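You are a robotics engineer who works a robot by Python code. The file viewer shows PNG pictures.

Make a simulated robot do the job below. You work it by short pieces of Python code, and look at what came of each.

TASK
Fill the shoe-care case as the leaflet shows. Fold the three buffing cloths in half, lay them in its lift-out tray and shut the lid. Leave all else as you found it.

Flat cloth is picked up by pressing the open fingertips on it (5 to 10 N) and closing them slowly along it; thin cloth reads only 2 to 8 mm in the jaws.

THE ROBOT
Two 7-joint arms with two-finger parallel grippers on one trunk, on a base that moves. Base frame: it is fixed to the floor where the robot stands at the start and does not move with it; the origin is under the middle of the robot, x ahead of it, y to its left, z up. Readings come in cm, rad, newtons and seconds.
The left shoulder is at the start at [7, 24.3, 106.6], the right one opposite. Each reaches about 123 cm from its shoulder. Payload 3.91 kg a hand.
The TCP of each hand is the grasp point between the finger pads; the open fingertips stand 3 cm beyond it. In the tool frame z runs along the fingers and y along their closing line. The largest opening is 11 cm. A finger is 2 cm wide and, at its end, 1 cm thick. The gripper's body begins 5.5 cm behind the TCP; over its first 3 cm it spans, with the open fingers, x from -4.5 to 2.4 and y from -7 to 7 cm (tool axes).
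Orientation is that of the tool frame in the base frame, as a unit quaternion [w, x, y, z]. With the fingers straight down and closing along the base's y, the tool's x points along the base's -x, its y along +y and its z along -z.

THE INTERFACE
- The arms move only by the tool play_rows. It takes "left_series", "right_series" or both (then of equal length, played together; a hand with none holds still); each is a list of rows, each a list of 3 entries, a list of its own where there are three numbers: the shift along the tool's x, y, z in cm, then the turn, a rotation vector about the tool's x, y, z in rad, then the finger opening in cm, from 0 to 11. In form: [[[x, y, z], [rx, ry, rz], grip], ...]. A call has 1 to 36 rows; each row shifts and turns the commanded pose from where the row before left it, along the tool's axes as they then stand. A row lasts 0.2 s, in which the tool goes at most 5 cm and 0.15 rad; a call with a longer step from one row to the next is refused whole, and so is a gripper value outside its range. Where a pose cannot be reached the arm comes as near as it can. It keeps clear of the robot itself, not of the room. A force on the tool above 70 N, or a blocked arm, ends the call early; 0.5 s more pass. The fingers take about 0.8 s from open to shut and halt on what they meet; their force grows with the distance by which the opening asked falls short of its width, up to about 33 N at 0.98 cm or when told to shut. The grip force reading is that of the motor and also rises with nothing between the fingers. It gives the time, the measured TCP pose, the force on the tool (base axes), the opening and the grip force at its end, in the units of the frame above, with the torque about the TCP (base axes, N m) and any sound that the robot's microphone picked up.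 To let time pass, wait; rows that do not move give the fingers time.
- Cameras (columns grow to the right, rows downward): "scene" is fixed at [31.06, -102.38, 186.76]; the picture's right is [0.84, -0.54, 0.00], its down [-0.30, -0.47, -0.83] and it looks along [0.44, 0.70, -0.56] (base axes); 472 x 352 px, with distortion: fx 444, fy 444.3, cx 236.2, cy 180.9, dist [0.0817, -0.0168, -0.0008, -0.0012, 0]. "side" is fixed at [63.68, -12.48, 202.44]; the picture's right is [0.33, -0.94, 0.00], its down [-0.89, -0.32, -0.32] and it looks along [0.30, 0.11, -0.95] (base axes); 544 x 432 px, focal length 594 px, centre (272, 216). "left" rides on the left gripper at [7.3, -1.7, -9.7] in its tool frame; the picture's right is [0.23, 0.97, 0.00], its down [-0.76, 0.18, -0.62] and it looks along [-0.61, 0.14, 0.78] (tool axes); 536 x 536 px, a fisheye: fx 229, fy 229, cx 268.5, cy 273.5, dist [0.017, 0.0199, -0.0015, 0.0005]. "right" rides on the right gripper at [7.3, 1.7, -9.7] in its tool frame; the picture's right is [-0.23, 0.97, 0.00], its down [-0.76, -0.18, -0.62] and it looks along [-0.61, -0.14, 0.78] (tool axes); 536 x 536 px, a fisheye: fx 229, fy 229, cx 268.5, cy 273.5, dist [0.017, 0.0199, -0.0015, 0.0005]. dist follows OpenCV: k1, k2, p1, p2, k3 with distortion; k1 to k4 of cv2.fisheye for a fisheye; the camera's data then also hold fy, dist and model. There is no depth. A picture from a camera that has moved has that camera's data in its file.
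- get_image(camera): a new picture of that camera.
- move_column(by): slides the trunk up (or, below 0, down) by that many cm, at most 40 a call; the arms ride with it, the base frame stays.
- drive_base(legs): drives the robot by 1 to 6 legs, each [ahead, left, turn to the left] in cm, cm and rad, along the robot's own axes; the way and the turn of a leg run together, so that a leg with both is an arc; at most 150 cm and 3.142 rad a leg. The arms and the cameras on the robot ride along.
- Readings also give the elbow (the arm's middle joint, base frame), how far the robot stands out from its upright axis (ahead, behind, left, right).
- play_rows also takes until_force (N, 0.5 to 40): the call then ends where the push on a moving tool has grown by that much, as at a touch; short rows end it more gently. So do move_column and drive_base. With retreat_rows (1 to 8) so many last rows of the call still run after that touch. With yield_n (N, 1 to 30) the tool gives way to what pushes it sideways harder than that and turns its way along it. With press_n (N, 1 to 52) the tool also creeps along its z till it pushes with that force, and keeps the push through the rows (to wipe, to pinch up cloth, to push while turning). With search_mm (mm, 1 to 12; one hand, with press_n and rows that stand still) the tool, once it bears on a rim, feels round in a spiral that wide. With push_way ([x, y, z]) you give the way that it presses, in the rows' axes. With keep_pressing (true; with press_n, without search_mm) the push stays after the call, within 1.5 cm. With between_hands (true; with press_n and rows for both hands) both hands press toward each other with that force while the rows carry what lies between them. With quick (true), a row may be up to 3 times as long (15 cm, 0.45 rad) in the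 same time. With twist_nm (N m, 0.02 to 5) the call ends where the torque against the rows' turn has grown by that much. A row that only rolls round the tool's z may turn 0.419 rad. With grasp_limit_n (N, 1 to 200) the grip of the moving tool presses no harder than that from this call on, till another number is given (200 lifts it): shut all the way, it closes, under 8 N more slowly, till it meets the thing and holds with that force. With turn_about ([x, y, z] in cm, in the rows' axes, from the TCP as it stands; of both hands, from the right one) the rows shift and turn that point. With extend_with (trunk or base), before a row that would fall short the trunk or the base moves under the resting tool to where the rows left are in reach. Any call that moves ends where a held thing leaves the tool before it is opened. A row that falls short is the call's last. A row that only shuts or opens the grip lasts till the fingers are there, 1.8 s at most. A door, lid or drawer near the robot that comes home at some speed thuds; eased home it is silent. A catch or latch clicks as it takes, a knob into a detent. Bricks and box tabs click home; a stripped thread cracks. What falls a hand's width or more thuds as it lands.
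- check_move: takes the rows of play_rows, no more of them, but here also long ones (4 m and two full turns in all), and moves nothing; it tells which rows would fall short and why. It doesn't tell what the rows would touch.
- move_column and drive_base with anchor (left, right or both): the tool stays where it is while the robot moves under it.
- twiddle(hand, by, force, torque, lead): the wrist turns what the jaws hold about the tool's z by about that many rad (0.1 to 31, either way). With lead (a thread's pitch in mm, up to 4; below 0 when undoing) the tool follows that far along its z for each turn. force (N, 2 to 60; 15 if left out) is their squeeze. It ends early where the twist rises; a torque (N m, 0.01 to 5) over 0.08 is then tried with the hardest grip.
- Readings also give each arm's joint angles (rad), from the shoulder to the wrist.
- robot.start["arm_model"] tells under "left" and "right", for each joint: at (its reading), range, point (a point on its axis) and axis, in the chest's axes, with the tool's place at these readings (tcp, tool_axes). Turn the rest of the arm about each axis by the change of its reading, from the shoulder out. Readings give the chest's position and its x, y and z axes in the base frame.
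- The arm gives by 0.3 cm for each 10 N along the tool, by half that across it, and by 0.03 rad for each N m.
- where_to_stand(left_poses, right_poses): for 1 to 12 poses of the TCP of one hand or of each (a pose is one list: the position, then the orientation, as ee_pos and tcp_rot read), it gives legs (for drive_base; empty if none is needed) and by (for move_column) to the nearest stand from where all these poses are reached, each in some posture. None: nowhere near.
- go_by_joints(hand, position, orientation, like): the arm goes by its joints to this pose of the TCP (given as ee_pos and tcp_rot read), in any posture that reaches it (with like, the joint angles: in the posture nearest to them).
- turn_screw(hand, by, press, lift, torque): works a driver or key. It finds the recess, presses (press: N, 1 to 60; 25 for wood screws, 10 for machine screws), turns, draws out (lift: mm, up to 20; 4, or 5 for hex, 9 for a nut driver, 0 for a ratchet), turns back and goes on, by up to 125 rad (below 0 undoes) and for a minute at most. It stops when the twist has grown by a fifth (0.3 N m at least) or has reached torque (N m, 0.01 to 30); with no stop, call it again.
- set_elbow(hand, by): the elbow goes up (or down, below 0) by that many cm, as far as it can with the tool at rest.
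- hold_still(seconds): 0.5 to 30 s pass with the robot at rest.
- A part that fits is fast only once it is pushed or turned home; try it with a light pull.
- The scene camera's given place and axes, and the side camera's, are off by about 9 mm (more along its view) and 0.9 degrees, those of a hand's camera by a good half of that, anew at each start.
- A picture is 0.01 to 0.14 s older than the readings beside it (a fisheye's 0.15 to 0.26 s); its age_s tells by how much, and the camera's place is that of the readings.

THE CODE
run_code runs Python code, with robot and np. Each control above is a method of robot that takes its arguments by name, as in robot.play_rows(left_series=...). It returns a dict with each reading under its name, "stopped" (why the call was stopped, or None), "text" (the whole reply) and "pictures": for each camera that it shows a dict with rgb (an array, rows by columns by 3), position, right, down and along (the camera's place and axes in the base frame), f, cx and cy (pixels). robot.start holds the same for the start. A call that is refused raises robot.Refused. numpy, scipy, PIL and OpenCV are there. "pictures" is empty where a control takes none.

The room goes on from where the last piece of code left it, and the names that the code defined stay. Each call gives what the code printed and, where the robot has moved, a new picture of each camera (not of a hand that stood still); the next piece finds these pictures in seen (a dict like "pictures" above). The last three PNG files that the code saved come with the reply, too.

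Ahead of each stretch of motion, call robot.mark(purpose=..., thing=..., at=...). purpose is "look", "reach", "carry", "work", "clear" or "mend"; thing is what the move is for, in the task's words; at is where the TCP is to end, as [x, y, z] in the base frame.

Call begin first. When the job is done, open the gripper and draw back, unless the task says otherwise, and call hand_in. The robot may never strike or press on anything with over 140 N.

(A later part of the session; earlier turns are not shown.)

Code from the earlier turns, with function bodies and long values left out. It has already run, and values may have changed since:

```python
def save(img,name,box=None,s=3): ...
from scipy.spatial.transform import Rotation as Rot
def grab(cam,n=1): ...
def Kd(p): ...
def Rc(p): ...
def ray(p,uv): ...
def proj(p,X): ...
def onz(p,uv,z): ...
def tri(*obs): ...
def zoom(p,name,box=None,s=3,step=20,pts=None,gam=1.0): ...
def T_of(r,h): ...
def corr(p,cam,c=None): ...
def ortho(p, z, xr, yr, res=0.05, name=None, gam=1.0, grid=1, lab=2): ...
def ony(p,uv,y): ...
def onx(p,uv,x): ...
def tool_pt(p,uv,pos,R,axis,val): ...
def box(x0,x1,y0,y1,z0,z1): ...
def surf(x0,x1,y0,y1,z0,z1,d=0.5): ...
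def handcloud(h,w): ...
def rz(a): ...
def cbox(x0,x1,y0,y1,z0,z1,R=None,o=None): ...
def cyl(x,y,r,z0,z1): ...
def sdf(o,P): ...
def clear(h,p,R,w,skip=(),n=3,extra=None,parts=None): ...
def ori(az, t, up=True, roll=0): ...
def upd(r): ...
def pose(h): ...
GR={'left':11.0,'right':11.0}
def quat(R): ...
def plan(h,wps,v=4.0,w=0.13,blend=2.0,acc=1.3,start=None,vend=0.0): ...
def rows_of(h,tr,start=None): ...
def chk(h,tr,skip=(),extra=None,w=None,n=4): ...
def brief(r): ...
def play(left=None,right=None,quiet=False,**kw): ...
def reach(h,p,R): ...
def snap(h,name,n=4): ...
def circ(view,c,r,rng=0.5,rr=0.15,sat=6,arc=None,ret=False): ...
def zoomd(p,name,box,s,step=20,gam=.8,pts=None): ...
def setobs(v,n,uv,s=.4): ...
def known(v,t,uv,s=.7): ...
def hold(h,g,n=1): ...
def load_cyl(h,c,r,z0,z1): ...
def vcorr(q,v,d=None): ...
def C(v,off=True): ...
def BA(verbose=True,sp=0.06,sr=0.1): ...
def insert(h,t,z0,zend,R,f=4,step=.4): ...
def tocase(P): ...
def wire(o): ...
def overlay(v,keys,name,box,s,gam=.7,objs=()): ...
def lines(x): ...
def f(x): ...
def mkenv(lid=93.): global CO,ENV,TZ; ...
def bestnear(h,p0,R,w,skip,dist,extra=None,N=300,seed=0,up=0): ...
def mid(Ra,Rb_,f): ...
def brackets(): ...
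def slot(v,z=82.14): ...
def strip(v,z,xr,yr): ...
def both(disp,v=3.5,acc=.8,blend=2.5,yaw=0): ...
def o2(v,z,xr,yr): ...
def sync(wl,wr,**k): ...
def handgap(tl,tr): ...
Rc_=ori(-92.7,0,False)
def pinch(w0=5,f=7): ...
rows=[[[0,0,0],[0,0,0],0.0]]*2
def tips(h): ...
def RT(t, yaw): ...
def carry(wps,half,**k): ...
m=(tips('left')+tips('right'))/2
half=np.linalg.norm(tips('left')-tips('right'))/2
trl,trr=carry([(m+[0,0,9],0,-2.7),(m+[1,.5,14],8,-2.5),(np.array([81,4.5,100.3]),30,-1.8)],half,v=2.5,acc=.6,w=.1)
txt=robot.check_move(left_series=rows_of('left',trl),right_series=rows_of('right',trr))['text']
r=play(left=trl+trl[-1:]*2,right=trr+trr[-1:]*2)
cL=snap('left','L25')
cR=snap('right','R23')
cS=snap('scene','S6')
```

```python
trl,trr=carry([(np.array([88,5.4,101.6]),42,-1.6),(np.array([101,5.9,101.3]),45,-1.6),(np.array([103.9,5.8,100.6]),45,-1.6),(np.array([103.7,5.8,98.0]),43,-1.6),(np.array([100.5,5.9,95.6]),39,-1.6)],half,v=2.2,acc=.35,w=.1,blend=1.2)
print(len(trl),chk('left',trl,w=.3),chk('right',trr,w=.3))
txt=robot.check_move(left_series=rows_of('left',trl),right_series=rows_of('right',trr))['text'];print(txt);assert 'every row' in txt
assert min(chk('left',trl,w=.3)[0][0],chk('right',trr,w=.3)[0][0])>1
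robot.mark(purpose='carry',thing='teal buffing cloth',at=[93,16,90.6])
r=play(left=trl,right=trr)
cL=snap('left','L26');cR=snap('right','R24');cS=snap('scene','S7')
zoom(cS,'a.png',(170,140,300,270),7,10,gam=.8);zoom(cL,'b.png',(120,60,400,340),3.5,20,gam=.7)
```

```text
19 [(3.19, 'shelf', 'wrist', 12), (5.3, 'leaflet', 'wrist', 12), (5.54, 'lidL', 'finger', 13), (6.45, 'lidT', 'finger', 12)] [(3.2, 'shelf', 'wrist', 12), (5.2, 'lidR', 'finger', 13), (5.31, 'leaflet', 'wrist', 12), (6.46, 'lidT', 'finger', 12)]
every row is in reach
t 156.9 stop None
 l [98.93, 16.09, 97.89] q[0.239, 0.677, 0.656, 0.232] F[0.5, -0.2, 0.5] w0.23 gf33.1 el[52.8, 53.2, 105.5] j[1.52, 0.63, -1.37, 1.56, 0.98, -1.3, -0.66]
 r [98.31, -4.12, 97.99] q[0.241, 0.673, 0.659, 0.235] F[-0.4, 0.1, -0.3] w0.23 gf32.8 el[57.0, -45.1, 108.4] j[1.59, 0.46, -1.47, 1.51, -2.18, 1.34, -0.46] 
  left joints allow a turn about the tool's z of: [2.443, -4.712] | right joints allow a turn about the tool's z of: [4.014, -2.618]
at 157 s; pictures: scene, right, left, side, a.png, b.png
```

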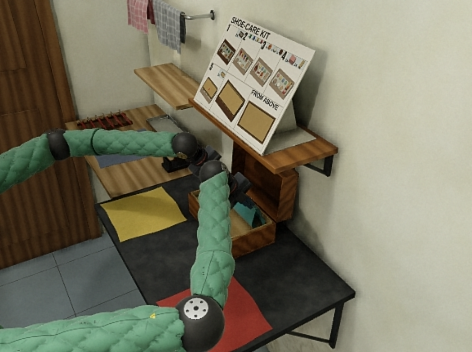

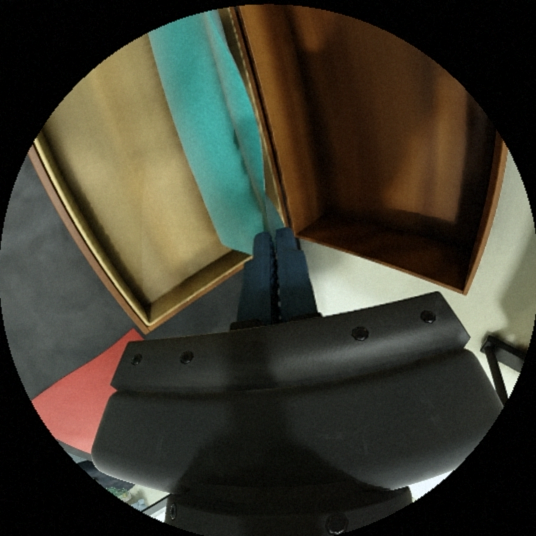

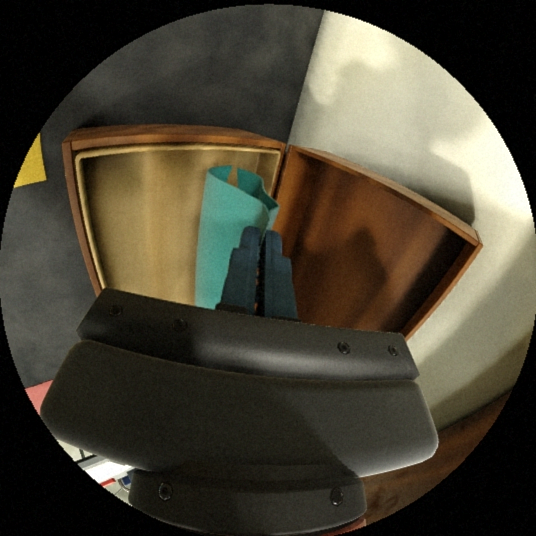

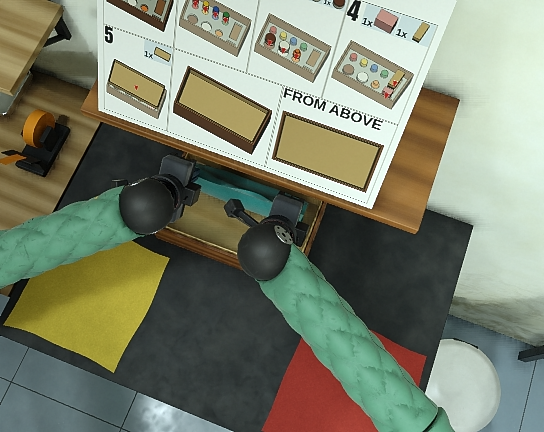

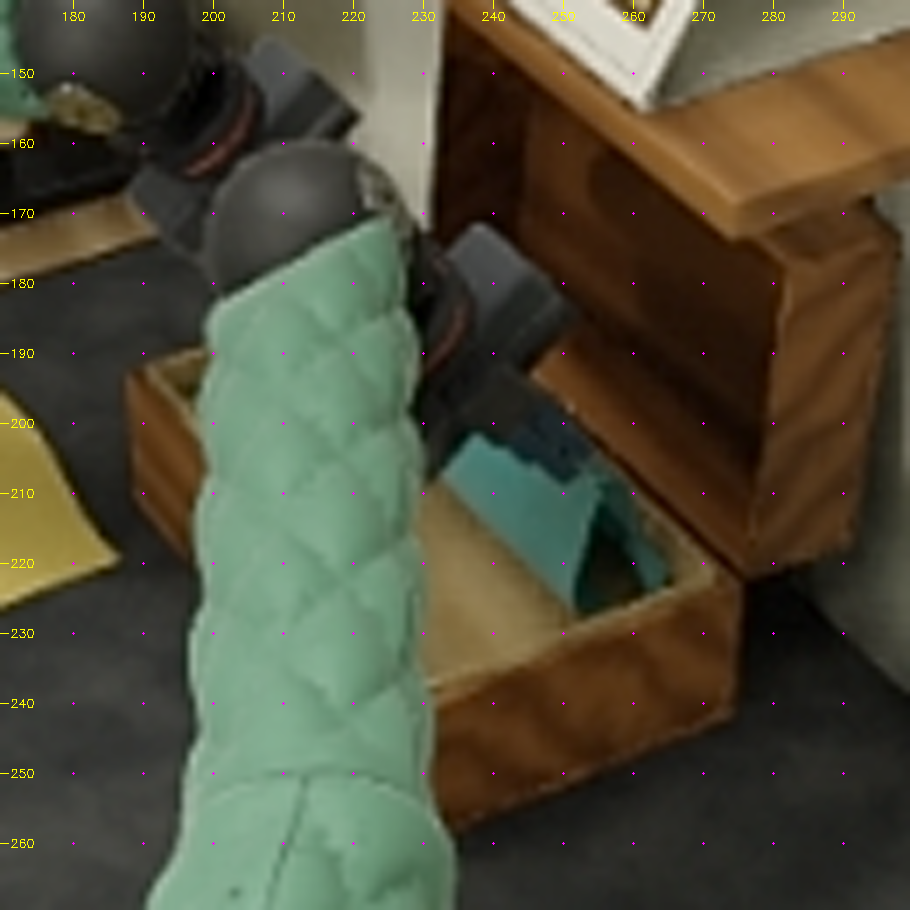

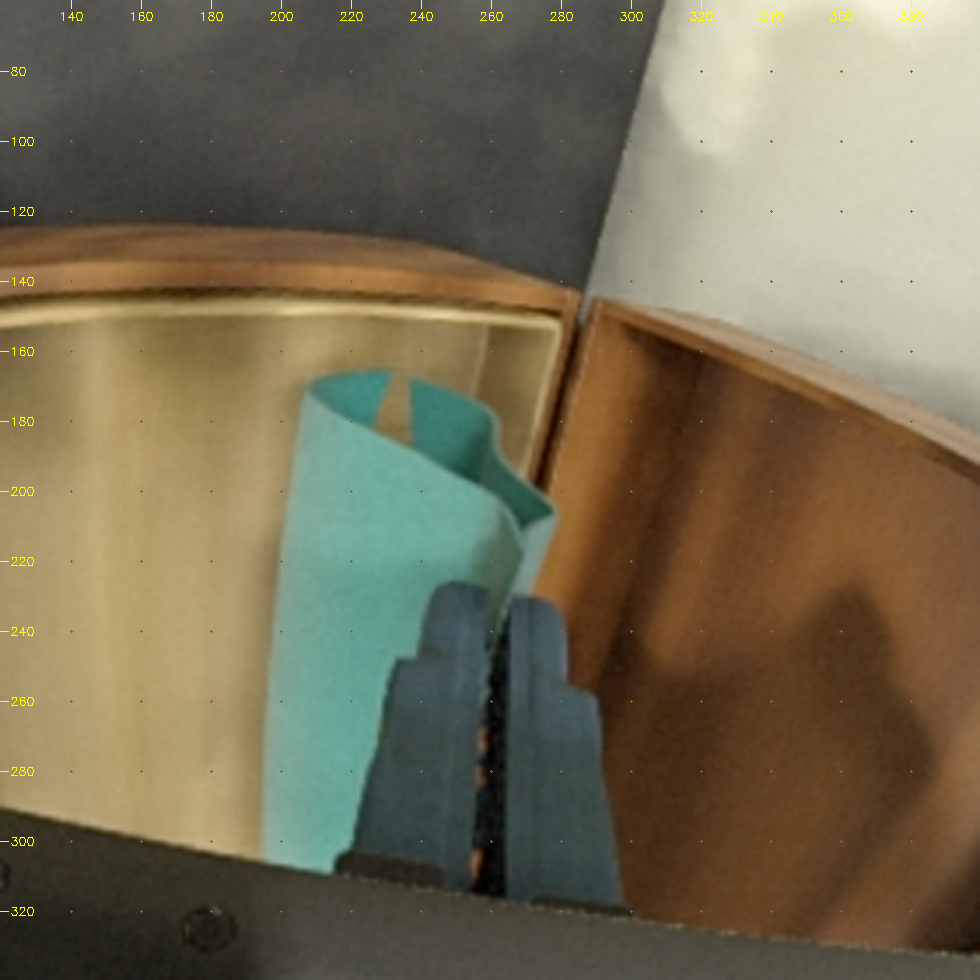

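```python
print(tips('left'),tips('right'))
print('edges',onz(cL,[(231,165.5),(237,167.5),(226.5,181),(237,187),(208,170),(260,178)],86.55))
for y in(18.6,19): print(y,ony(cL,[(208,170),(260,178),(263,190),(278,206),(268,210),(240,190)],y).tolist())
print('right side',ony(cS,[(251.5,227),(255.5,208),(264,222)],-6.3))
print('floor',onz(cL,[(258,157)],86.4),onz(cL,[(258,157)],86.7))
zoom(cR,'b.png',(130,0,330,280),4,10,gam=.7);zoom(grab('side',3),'a.png',(170,150,330,250),7,10,gam=.7)
```

```text
[100.81  16.03  95.56] [100.21  -4.16  95.67]
edges [[103.41  18.56  86.55]
 [104.12  18.35  86.55]
 [103.15  17.    86.55]
 [104.47  16.27  86.55]
 [101.04  18.22  86.55]
 [107.22  17.14  86.55]]
18.6 [[100.41694571694777, 18.6, 87.80163093168052], [103.890681443583, 18.6, 90.54449207674675], [102.24975401456423, 18.6, 93.10830308038345], [101.4405052174862, 18.6, 95.73245524029525], [100.36330015860054, 18.6, 96.06261752688496], [100.4775601761219, 18.6, 92.79697305478875]]
19 [[99.76514205824658, 19.0, 89.10398594228181], [102.9778921601065, 19.0, 91.64077288195347], [101.46024943204806, 19.0, 94.01196191626202], [100.7118003962428, 19.0, 96.43895860873029], [99.71552695030303, 19.0, 96.7443154358885], [99.82120248575484, 19.0, 93.72402246140595]]
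right side [[ 99.25  -6.3   87.98]
 [100.58  -6.3   95.61]
 [104.48  -6.3   87.92]]
floor [[106.53  19.42  86.4 ]] [[106.29  19.5   86.7 ]]
at 157 s; pictures: b.png, a.png
```

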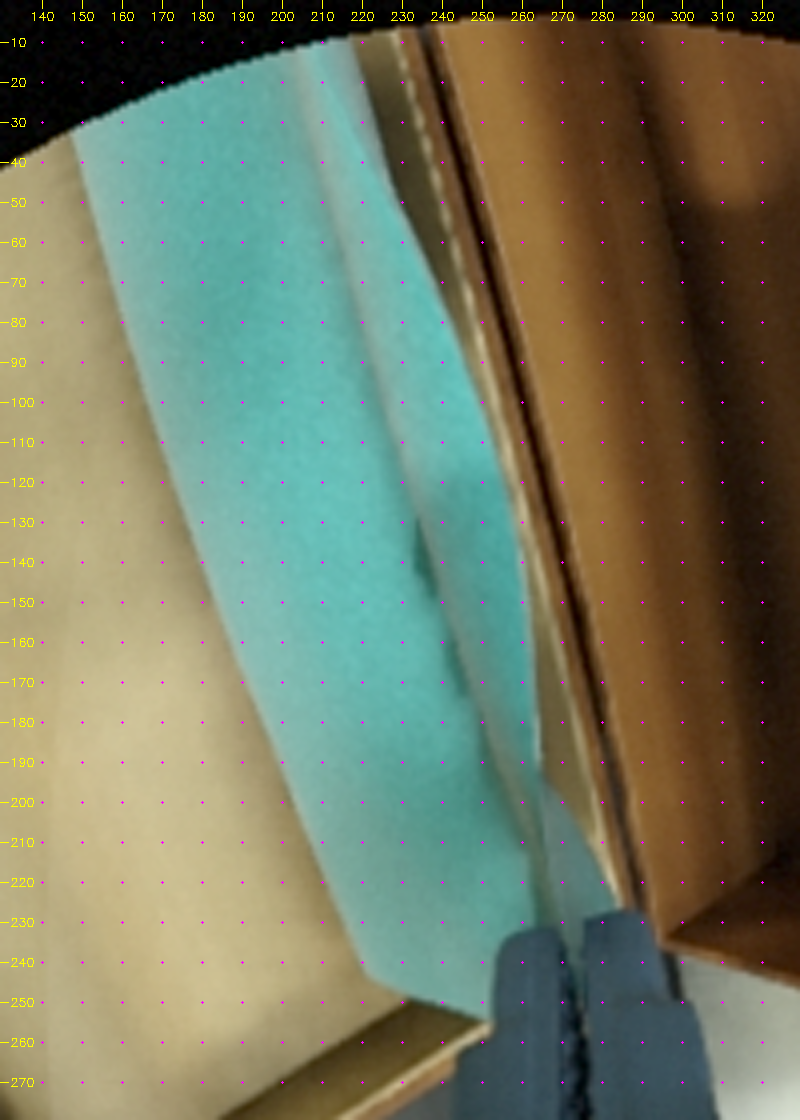

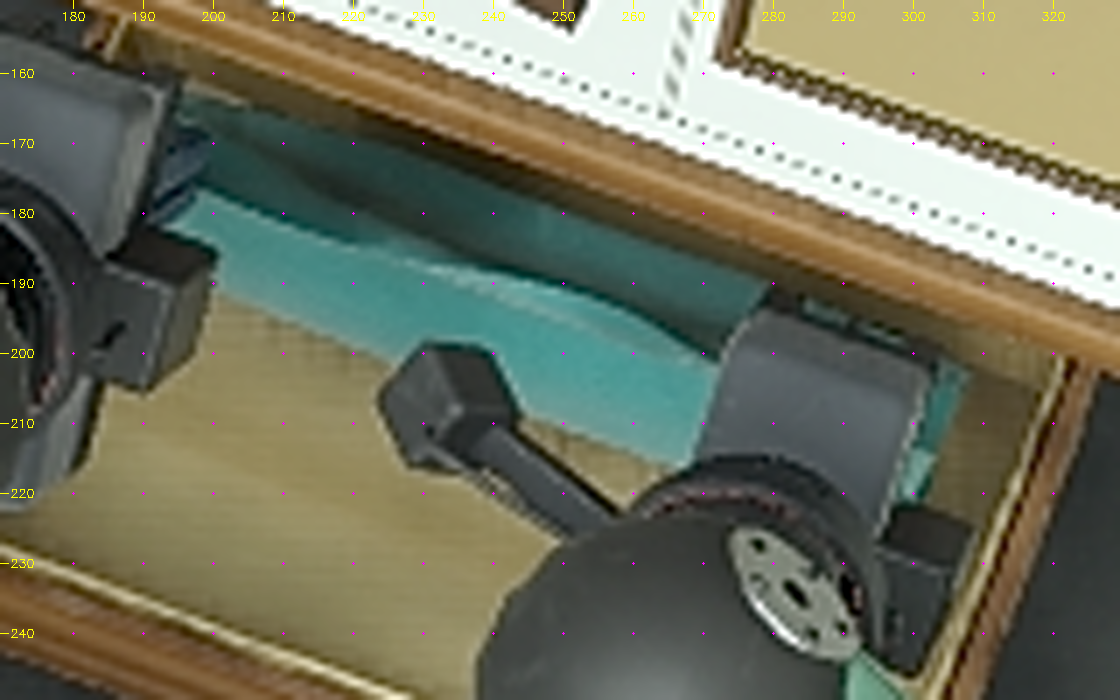

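```python
trl,trr=carry([(np.array([98.0,5.95,95.2]),37,-1.6),(np.array([95.6,6.0,93.0]),33,-1.6),(np.array([94.1,6.05,90.2]),28,-1.6),(np.array([93.9,6.05,87.8]),25,-1.6)],half,v=1.6,acc=.4,w=.08,blend=1.5)
print(len(trl),chk('left',trl,w=.3),chk('right',trr,w=.3),clear('left',trl[-1][0],trl[-1][1],1.8))
r=play(left=trl+trl[-1:],right=trr+trr[-1:])
cL=snap('left','L27');cR=snap('right','R25');cD=snap('side','D7')
zoom(cL,'b.png',(160,80,460,340),4,20,gam=.7);zoom(cD,'a.png',(150,150,330,290),7,10,gam=.7)
```

```text
11 [(0.96, 'tray', 'finger', 10), (1.19, 'tF', 'finger', 10), (1.76, 'cF', 'finger', 10), (3.58, 'tL', 'finger', 7)] [(0.96, 'tray', 'finger', 10), (1.19, 'tF', 'finger', 10), (1.75, 'cF', 'finger', 10), (3.06, 'tR', 'finger', 7)] [(0.44, 'tF', 'finger'), (0.64, 'tray', 'finger'), (1.01, 'cF', 'finger')]
t 159.6 stop None
 l [92.85, 16.14, 90.54] q[0.155, 0.7, 0.681, 0.148] F[-0.3, 0.1, 0.7] w0.23 gf32.7 el[51.8, 54.6, 103.2] j[1.47, 0.66, -1.39, 1.62, 1.14, -1.42, -0.64]
 r [92.32, -4.03, 90.55] q[0.156, 0.7, 0.68, 0.151] F[-0.1, 0.0, -0.1] w0.23 gf33.0 el[56.5, -46.2, 105.5] j[1.53, 0.48, -1.48, 1.57, -2.01, 1.44, -0.44] 
  left joints allow a turn about the tool's z of: [2.443, -4.712] | right joints allow a turn about the tool's z of: [4.014, -2.618]
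at 160 s; pictures: scene, right, left, side, b.png, a.png
```

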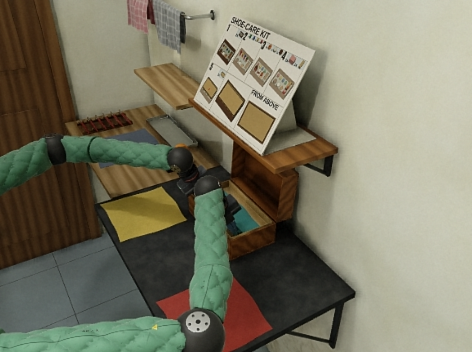

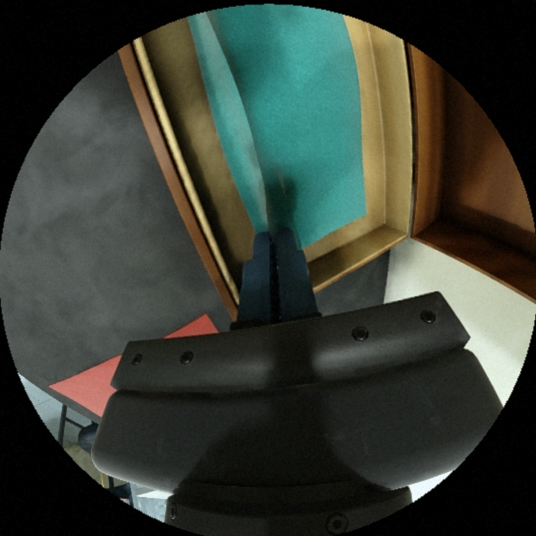

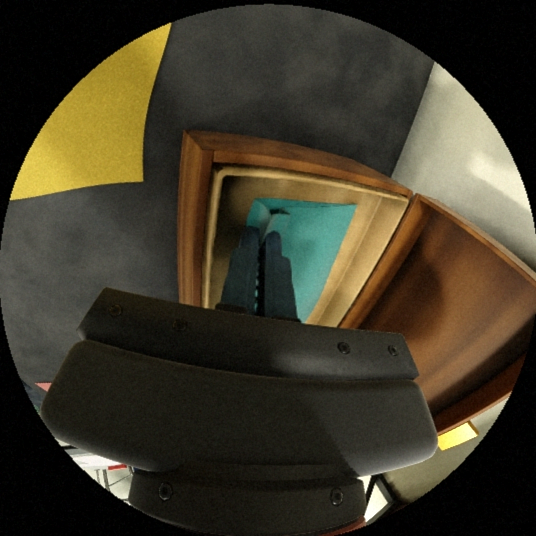

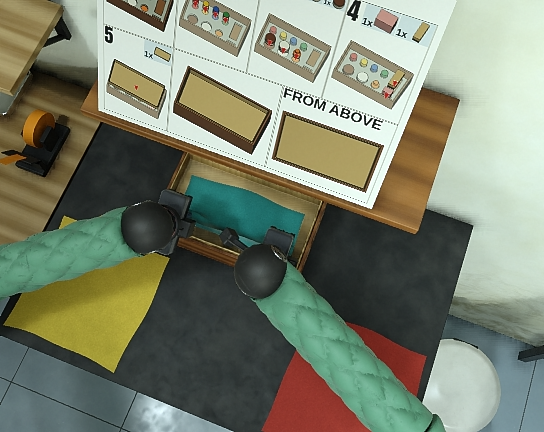

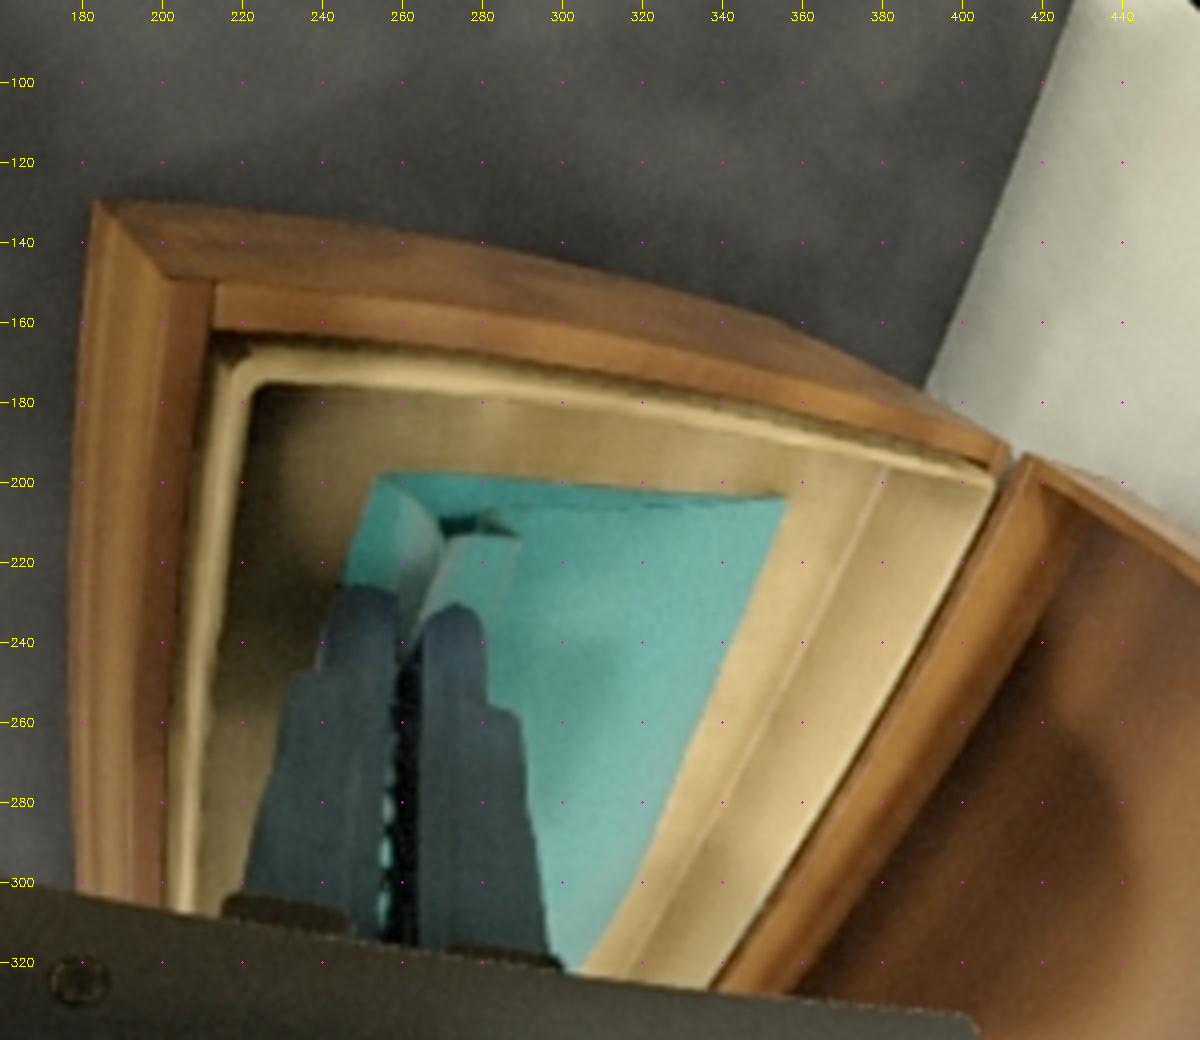

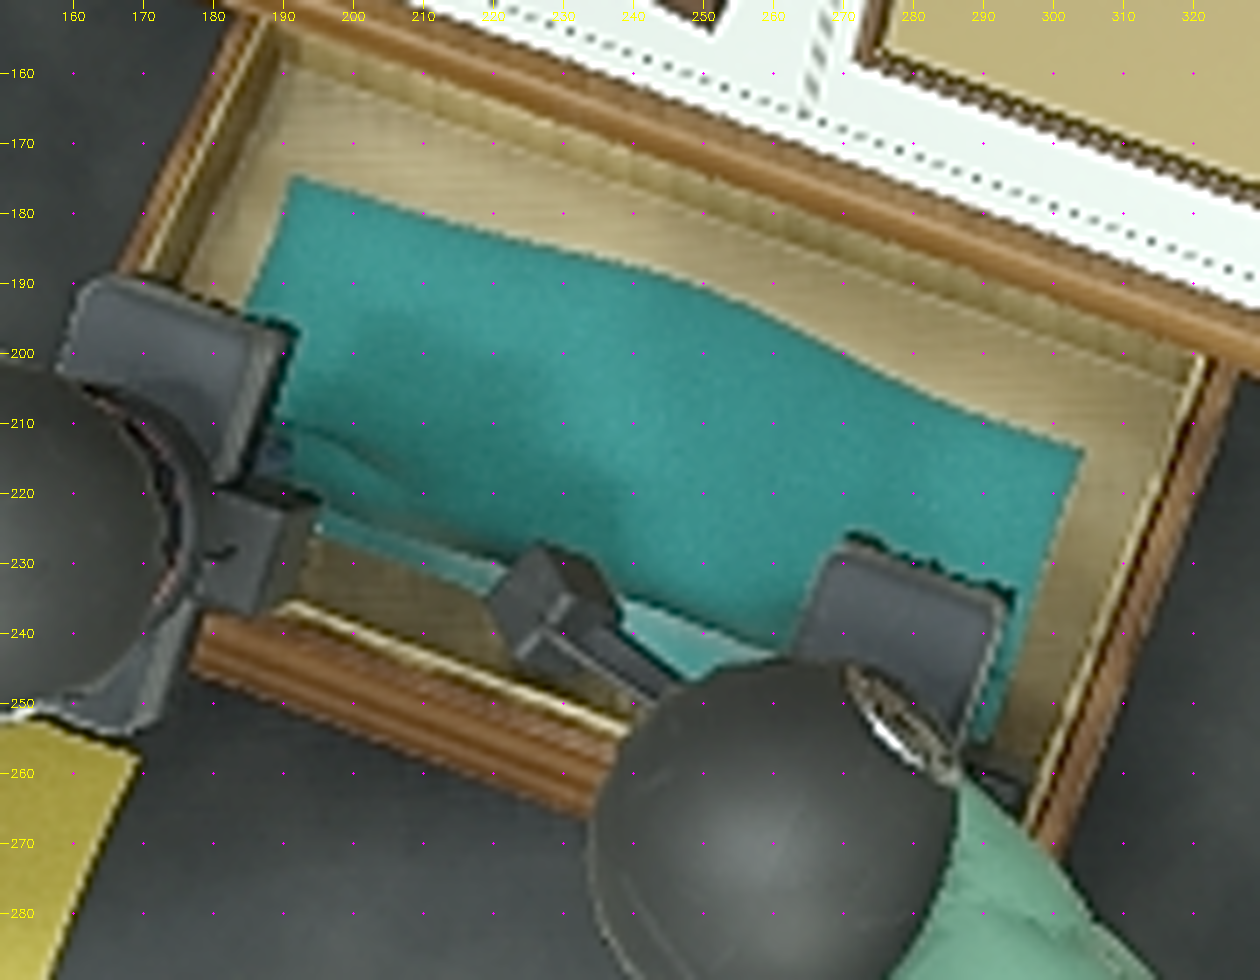

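```python
def release_and_go(gL,gR,thing,prev):
    pl_,Rl_=pose('left');pr_,Rr2=pose('right')
    robot.mark(purpose='clear',thing=prev,at=(pl_-4*Rl_[:,2]).tolist())
    play(left=hold('left',1.8,2),right=hold('right',1.8,2),quiet=True)
    def W(p,R,g):
        a=p-4.5*R[:,2];b=a+(g-a)*[.35,.25,0]+[0,0,.3]
        return [(a,R,1.8),(b,mid(R,Rc_,.35),3),(g+(a-g)*[.08,.06,0]+[0,0,5],Rc_,5),(g,Rc_,5)]
    trl,trr=sync(W(pl_,Rl_,gL),W(pr_,Rr2,gR),blend=2,acc=1.)
    ck=chk('left',trl,('table','tray')),chk('right',trr,('table','tray'));print(len(trl),ck,handgap(trl,trr))
    txt=robot.check_move(left_series=rows_of('left',trl),right_series=rows_of('right',trr))['text'];print(txt);assert 'every row' in txt and min(ck[0][0][0],ck[1][0][0])>.1
    robot.mark(purpose='reach',thing=thing,at=gL.tolist())
    return play(left=trl,right=trr)
print(onz(C('R21'),[(160,311),(434,260)],80.2),onz(C('R17'),(256,58),80.2),onz(C('R0'),(348,184),80.2))
r=release_and_go(np.array([73.52,-15.6,83.8]),np.array([72.57,-35.9,83.8]),'red buffing cloth','teal buffing cloth')
cD=snap('side','D8');ortho(cD,86.6,(87,109),(-11,24),0.028,'a.png',.8)
zoom(snap('scene','S8'),'b.png',(180,170,290,270),9,10,gam=.8)
```

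```text
[[ 61.15 -11.78  80.2 ]
 [ 86.07 -12.93  80.2 ]] [[ 85.12 -38.23  80.2 ]] [[ 59.66 -36.96  80.2 ]]
16 ([(0.82, 'tF', 'finger', 1), (1.28, 'cF', 'finger', 0), (3.62, 'tL', 'finger', 0), (3.97, 'ledL', 'finger', 0)], [(0.79, 'tF', 'finger', 0), (1.24, 'cF', 'finger', 0), (2.95, 'tR', 'finger', 2), (3.01, 'cR', 'finger', 3)]) 5.57
every row is in reach
t 164.8 stop None
 l [73.6, -15.63, 83.56] q[-0.001, 0.722, 0.692, 0.004] F[-0.1, 0.3, 0.1] w4.95 gf0.0 el[59.9, 32.8, 98.6] j[1.41, 0.23, -1.44, 1.64, 1.41, -1.68, -0.23]
 r [72.58, -35.82, 83.96] q[-0.002, 0.724, 0.69, -0.001] F[-0.3, 0.2, -0.3] w4.95 gf0.0 el[35.5, -70.2, 102.8] j[1.42, 1.08, -1.44, 1.92, -1.64, 1.6, -0.68] 
  left joints allow a turn about the tool's z of: [2.618, -3.316] | right joints allow a turn about the tool's z of: [3.665, -2.269]
at 165 s; pictures: scene, right, left, side, a.png, b.png
```

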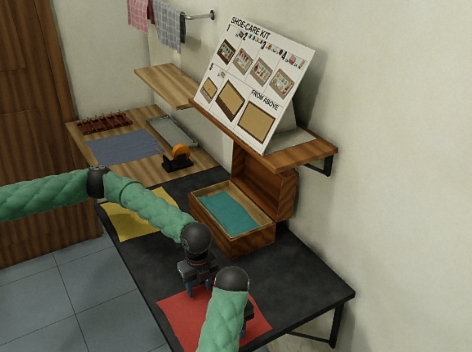

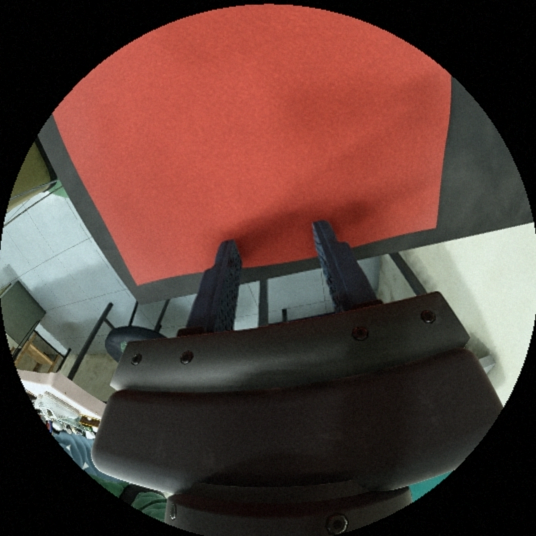

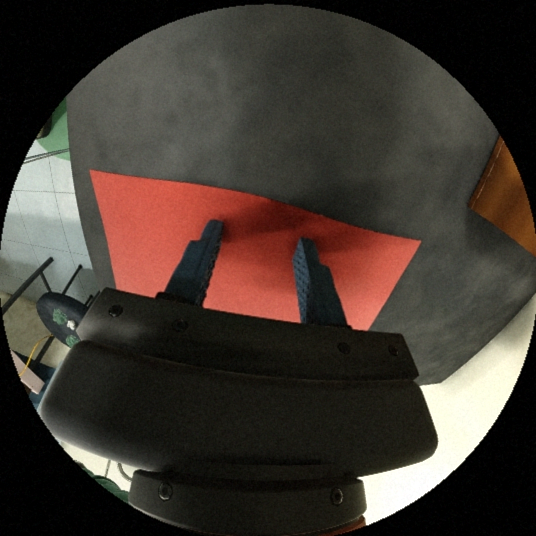

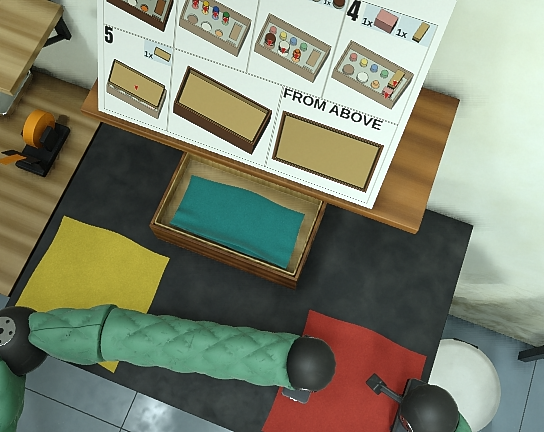

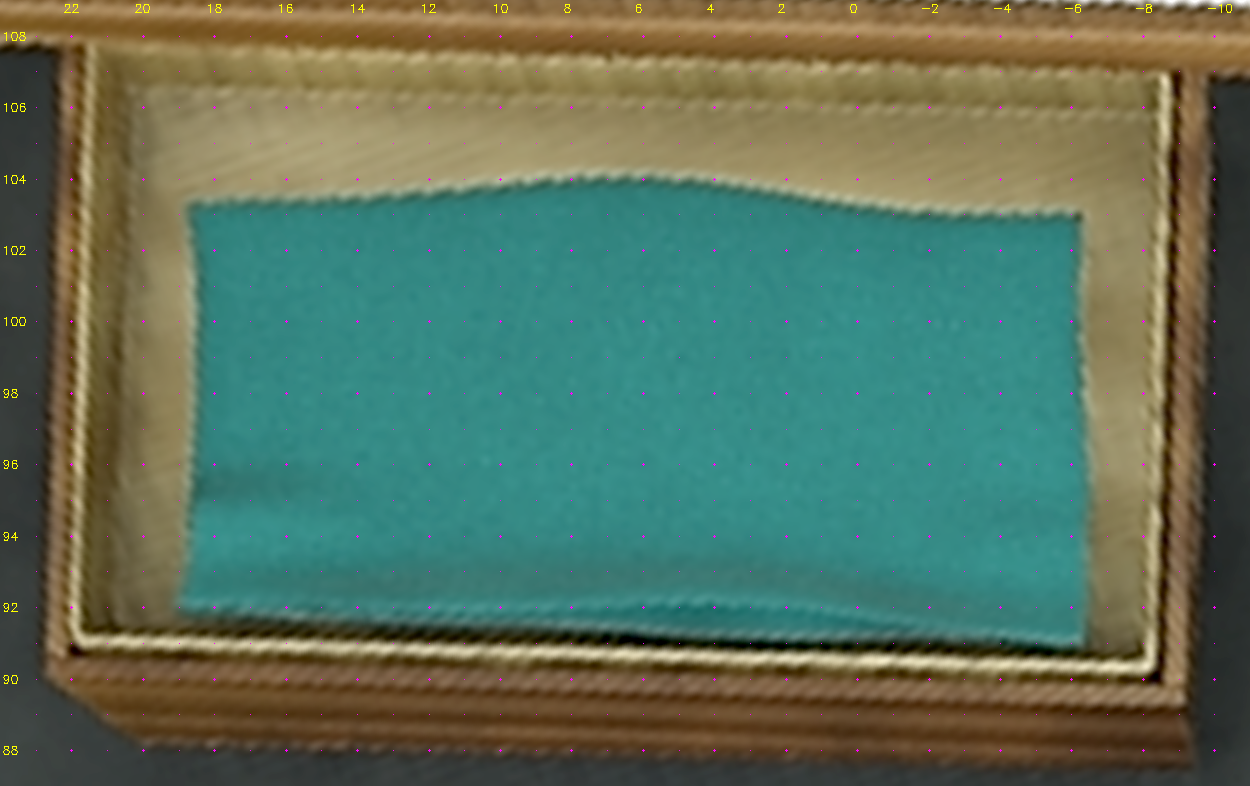

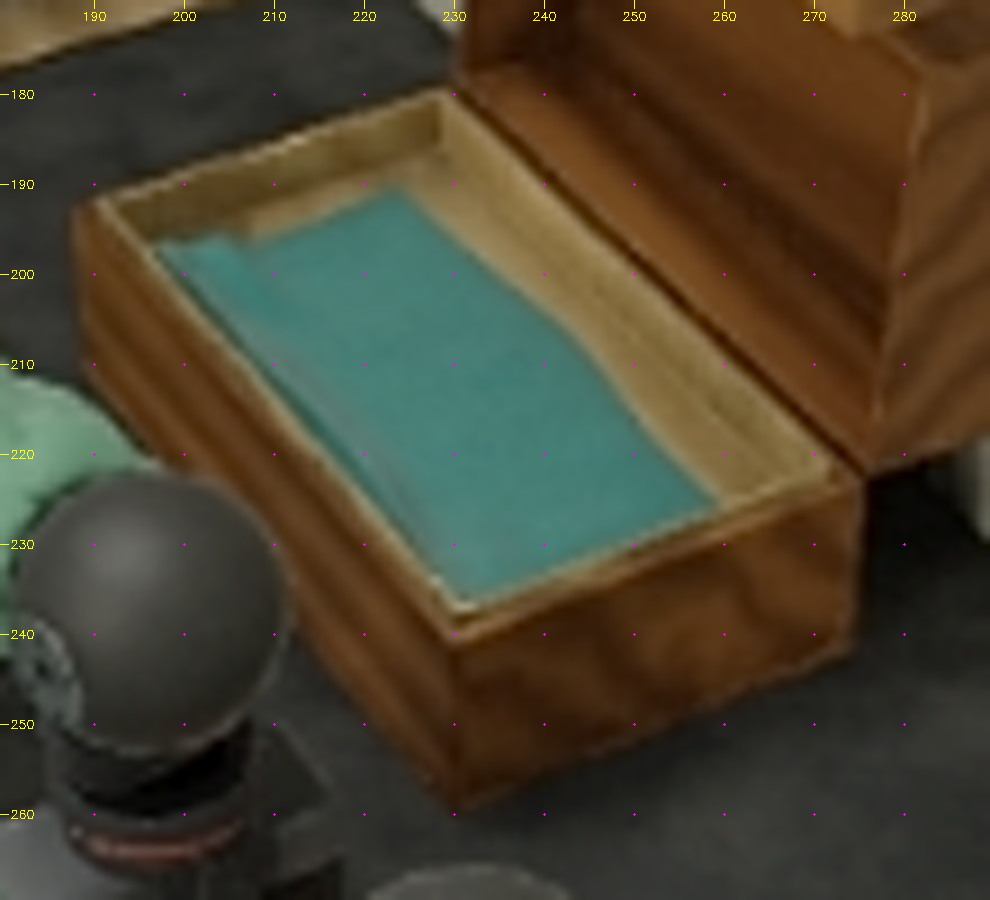

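```python
def pinch(w0=5,f=7):
    gs=[w0]*5+list(np.linspace(w0,1.3,9)[1:])+[0,0]
    rows=[[[0,0,0],[0,0,0],float(g)] for g in gs]
    r=upd(robot.play_rows(left_series=rows,right_series=rows,press_n=f));GR['left']=GR['right']=0;brief(r);return r
cL=snap('left','L28');cR=snap('right','R26')
print(onz(cL,[(90,169),(421,241)],80.2),onz(cR,[(138,285),(437,227)],80.2))
robot.mark(purpose='work',thing='red buffing cloth',at=[73.6,-15.6,83.2])
r=pinch()
cL=snap('left','L29');cR=snap('right','R27')
```

```text
[[ 61.01 -11.77  80.2 ]
 [ 85.94 -13.14  80.2 ]] [[ 59.94 -36.69  80.2 ]
 [ 85.17 -37.9   80.2 ]]
t 174.4 stop None
 l [73.56, -15.67, 83.15] q[-0.002, 0.724, 0.69, 0.002] F[-1.4, -0.6, 6.4] w0.23 gf33.3 el[59.9, 32.7, 98.2] j[1.41, 0.22, -1.44, 1.63, 1.41, -1.68, -0.23]
 r [72.55, -35.85, 83.18] q[-0.001, 0.724, 0.69, -0.001] F[-0.6, 1.8, 6.8] w0.30 gf4.4 el[35.5, -70.2, 102.4] j[1.41, 1.08, -1.44, 1.92, -1.65, 1.59, -0.68] 
  left_mean force: [-0.83, 0.06, 6.69] | right_mean force: [-0.6, 0.8, 6.47] | left joints allow a turn about the tool's z of: [2.618, -3.316] | right joints allow a turn about the tool's z of: [3.665, -2.269]
at 174 s; pictures: scene, right, left, side
```

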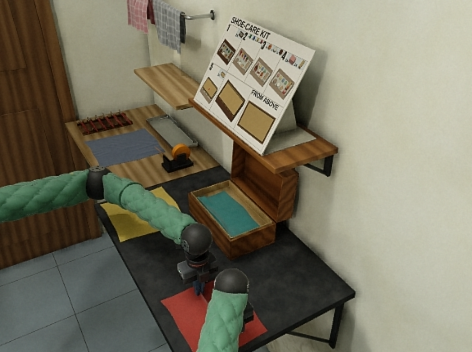

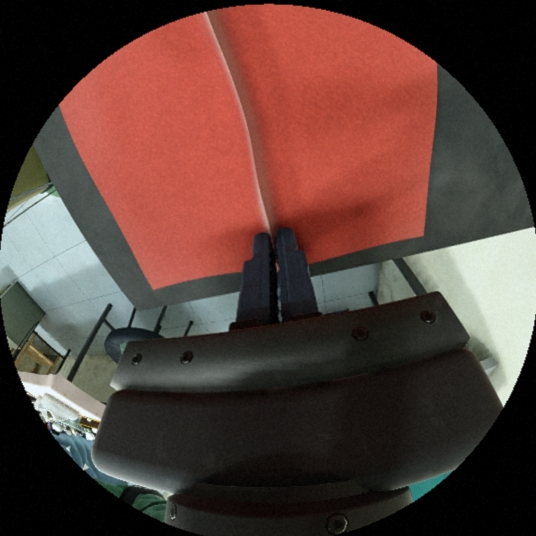

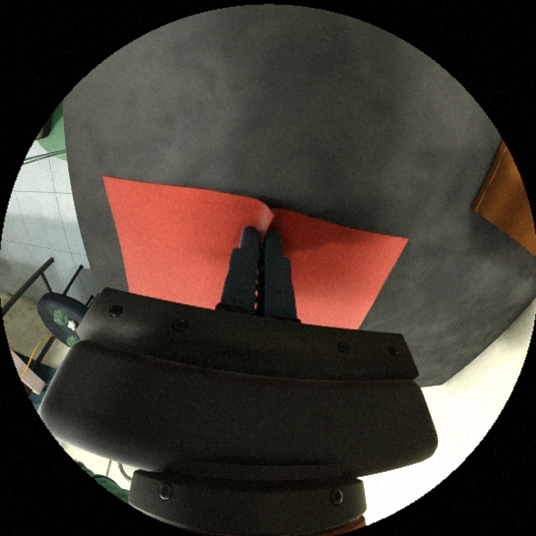

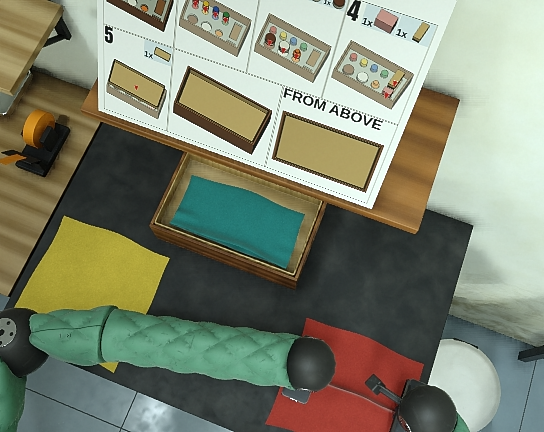

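```python
rows=[[[0,0,0],[0,0,0],0.0]]
r=upd(robot.play_rows(left_series=rows,right_series=rows));print(r['left_grasp_force'],r['right_grasp_force'],r['left_width'],r['right_width'])
assert min(r['left_grasp_force'],r['right_grasp_force'])>20 and min(r['left_width'],r['right_width'])>.1
def lift_and_touch(thing,dz=0.,dx=0.):
    m=(tips('left')+tips('right'))/2;half=np.linalg.norm(tips('left')-tips('right'))/2
    dy=5.9-m[1]
    a=[(m+[0,0,9],0,-2.7),(m+[1,.05*dy,14.5],10,-2.5),(np.array([80,m[1]+.5*dy,100.3]),28,-2),(np.array([87,5.9-.08*dy,101.6]),42,-1.6),(np.array([96,5.9,101.5]),45,-1.6)]
    A=carry(a+[(np.array([101+dx,5.9,101.3]),45,-1.6)],half,v=3.0,acc=.6,w=.1,blend=3,vend=1.3)
    # go on from the end of the first part
    q=np.array([101+dx,5.9,101.3])
    T=plan('left',[(np.array([103.9+dx,5.8,100.6]),RT(45,-1.6)),(np.array([103.7+dx,5.8,98.0+dz]),RT(43,-1.6)),(np.array([100.3+dx,5.9,96.2+dz]),RT(39,-1.6))],start=(q,RT(45,-1.6),0),v=1.3,acc=.6,w=.1,blend=1.2)
    trl,trr=[A[j]+[(x+s*half*Q[:,0]-3*Q[:,2],Q,0) for x,Q,g in T] for j,s in enumerate((1,-1))]
    ck=chk('left',trl,('table',),w=.3),chk('right',trr,('table',),w=.3);print(len(trl),ck)
    txt=robot.check_move(left_series=rows_of('left',trl)[:36],right_series=rows_of('right',trr)[:36])['text'];print(txt);assert 'every row' in txt and min(ck[0][0][0],ck[1][0][0])>1
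    robot.mark(purpose='carry',thing=thing,at=[93.5,16,91.5])
    return play(left=trl,right=trr),half
r,half=lift_and_touch('red buffing cloth',0.1,0.3)
cL=snap('left','L30');cR=snap('right','R28');cS=snap('scene','S9')
zoom(cS,'a.png',(200,170,290,260),8,10,gam=.8);zoom(cL,'b.png',(150,120,330,300),5,10,gam=.7)
```

```text
33.3 5.2 0.23 0.3
Traceback (most recent call last):
  File "code75", line 4, in <module>
    assert min(r['left_grasp_force'],r['right_grasp_force'])>20 and min(r['left_width'],r['right_width'])>.1
           ^^^^^^^^^^^^^^^^^^^^^^^^^^^^^^^^^^^^^^^^^^^^^^^^^^^^^^^^^^^^^^^^^^^^^^^^^^^^^^^^^^^^^^^^^^^^^^^^^
AssertionError
at 175 s; pictures: scene, side
```

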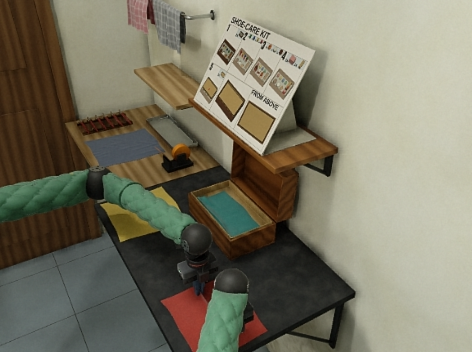

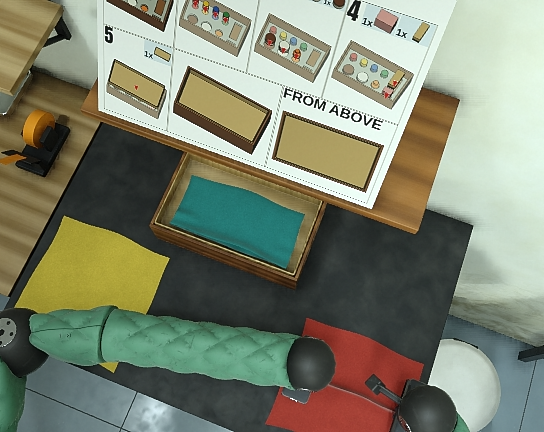

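```python
r=upd(robot.play_rows(right_series=[[[0,0,0],[0,0,0],0.0]]*2,grasp_limit_n=28));print(r['left_grasp_force'],r['right_grasp_force'],r['left_width'],r['right_width'],r['right_force'])
zoom(grab('right',3),'a.png',(200,170,340,320),6,10,gam=.6)
```

```text
32.6 33.9 0.23 0.26 [-0.9, 1.4, 8.8]
at 175 s; pictures: scene, side, a.png
```

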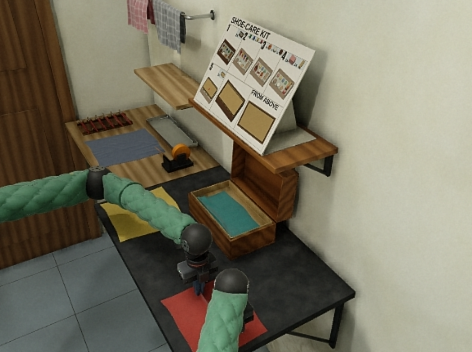

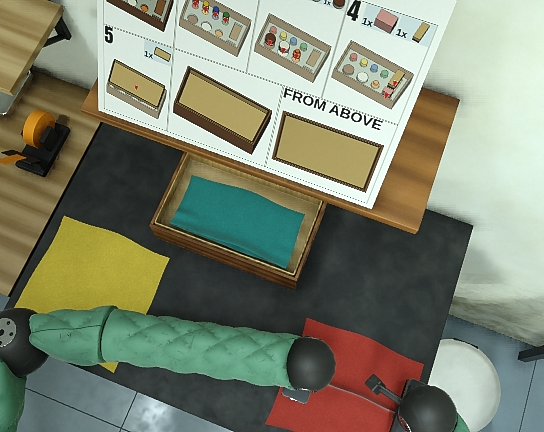

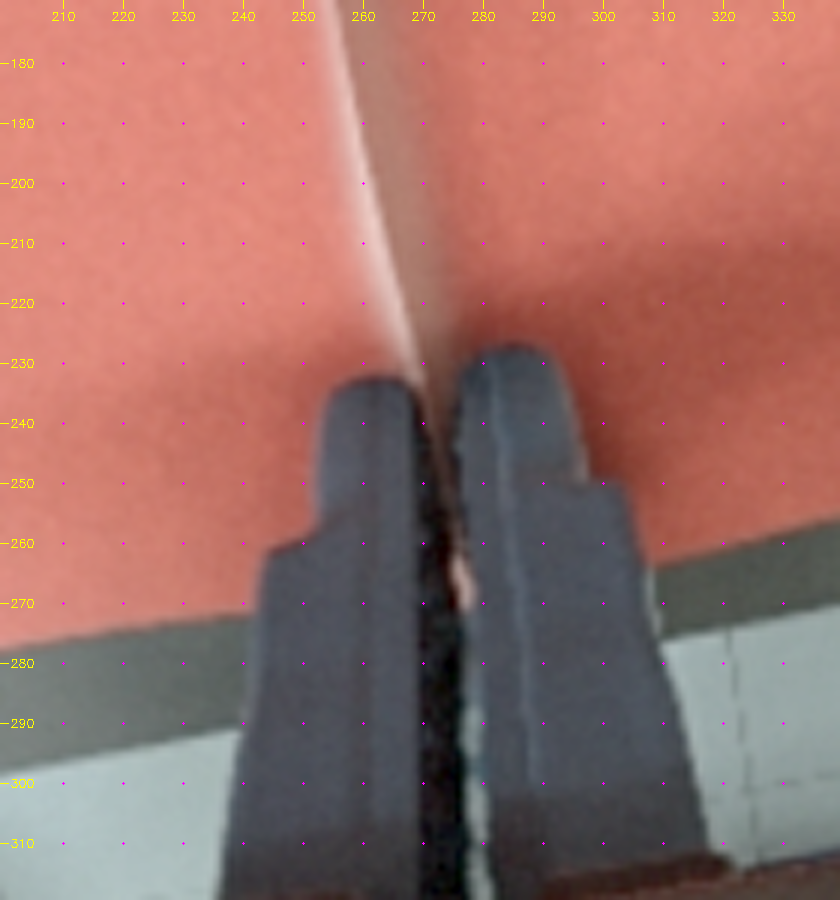

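```python
def lift_and_touch(thing,dz=0.,dx=0.):
    m=(tips('left')+tips('right'))/2;half=np.linalg.norm(tips('left')-tips('right'))/2
    dy=5.9-m[1];u=np.array([0,0,.25])
    a=[(m+[0,0,9],0,-2.7),(m+[1,.05*dy,14.5],10,-2.5),(np.array([80,m[1]+.5*dy,100.3]),28,-2),(np.array([87,5.9-.08*dy,101.6])+u,42,-1.6),(np.array([96,5.9,101.5])+u,45,-1.6)]
    q=np.array([101+dx,5.9,101.3])+u
    A=carry(a+[(q,45,-1.6)],half,v=3.0,acc=.6,w=.1,blend=3,vend=1.0)
    T=plan('left',[(np.array([103.9+dx,5.8,100.6])+u,RT(45,-1.6)),(np.array([103.7+dx,5.8,98.0+dz])+u,RT(43,-1.6)),(np.array([100.3+dx,5.9,96.2+dz])+u,RT(39,-1.6))],start=(q,RT(45,-1.6),0),v=1.3,acc=1.2,w=.1,blend=1.2)
    trl,trr=[A[j]+[(x+s*half*Q[:,0]-3*Q[:,2],Q,0) for x,Q,g in T] for j,s in enumerate((1,-1))]
    ck=chk('left',trl,('table',),w=.3),chk('right',trr,('table',),w=.3);print(len(trl),ck)
    txt=robot.check_move(left_series=rows_of('left',trl)[:36],right_series=rows_of('right',trr)[:36])['text'];print(txt);assert 'every row' in txt and min(ck[0][0][0],ck[1][0][0])>1
    robot.mark(purpose='carry',thing=thing,at=[93.5,16,91.5])
    return play(left=trl,right=trr),half
r,half=lift_and_touch('red buffing cloth',0.1,0.3)
cL=snap('left','L30');cR=snap('right','R28');cS=snap('scene','S9')
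zoom(cS,'a.png',(200,170,290,260),8,10,gam=.8);zoom(cL,'b.png',(150,120,330,300),5,10,gam=.7)
```

```text
32 ([(2.88, 'shelf', 'wrist', 26), (5.01, 'leaflet', 'wrist', 26), (5.36, 'lidL', 'finger', 26), (6.16, 'lidT', 'finger', 26)], [(2.88, 'shelf', 'wrist', 26), (5.01, 'leaflet', 'wrist', 26), (5.02, 'lidR', 'finger', 26), (6.16, 'lidT', 'finger', 26)])
every row is in reach
t 182.7 stop None
 l [98.86, 16.29, 98.62] q[0.241, 0.674, 0.658, 0.232] F[0.1, -1.2, 0.4] w0.23 gf32.8 el[52.7, 53.4, 105.9] j[1.54, 0.64, -1.38, 1.56, 1.0, -1.3, -0.65]
 r [98.33, -4.03, 98.51] q[0.238, 0.676, 0.659, 0.231] F[-0.3, 1.2, -0.6] w0.23 gf33.2 el[57.2, -44.71, 107.4] j[1.58, 0.46, -1.43, 1.5, -2.18, 1.38, -0.48] 
  left joints allow a turn about the tool's z of: [2.443, -4.712] | right joints allow a turn about the tool's z of: [4.014, -2.618]
at 183 s; pictures: scene, right, left, side, a.png, b.png
```

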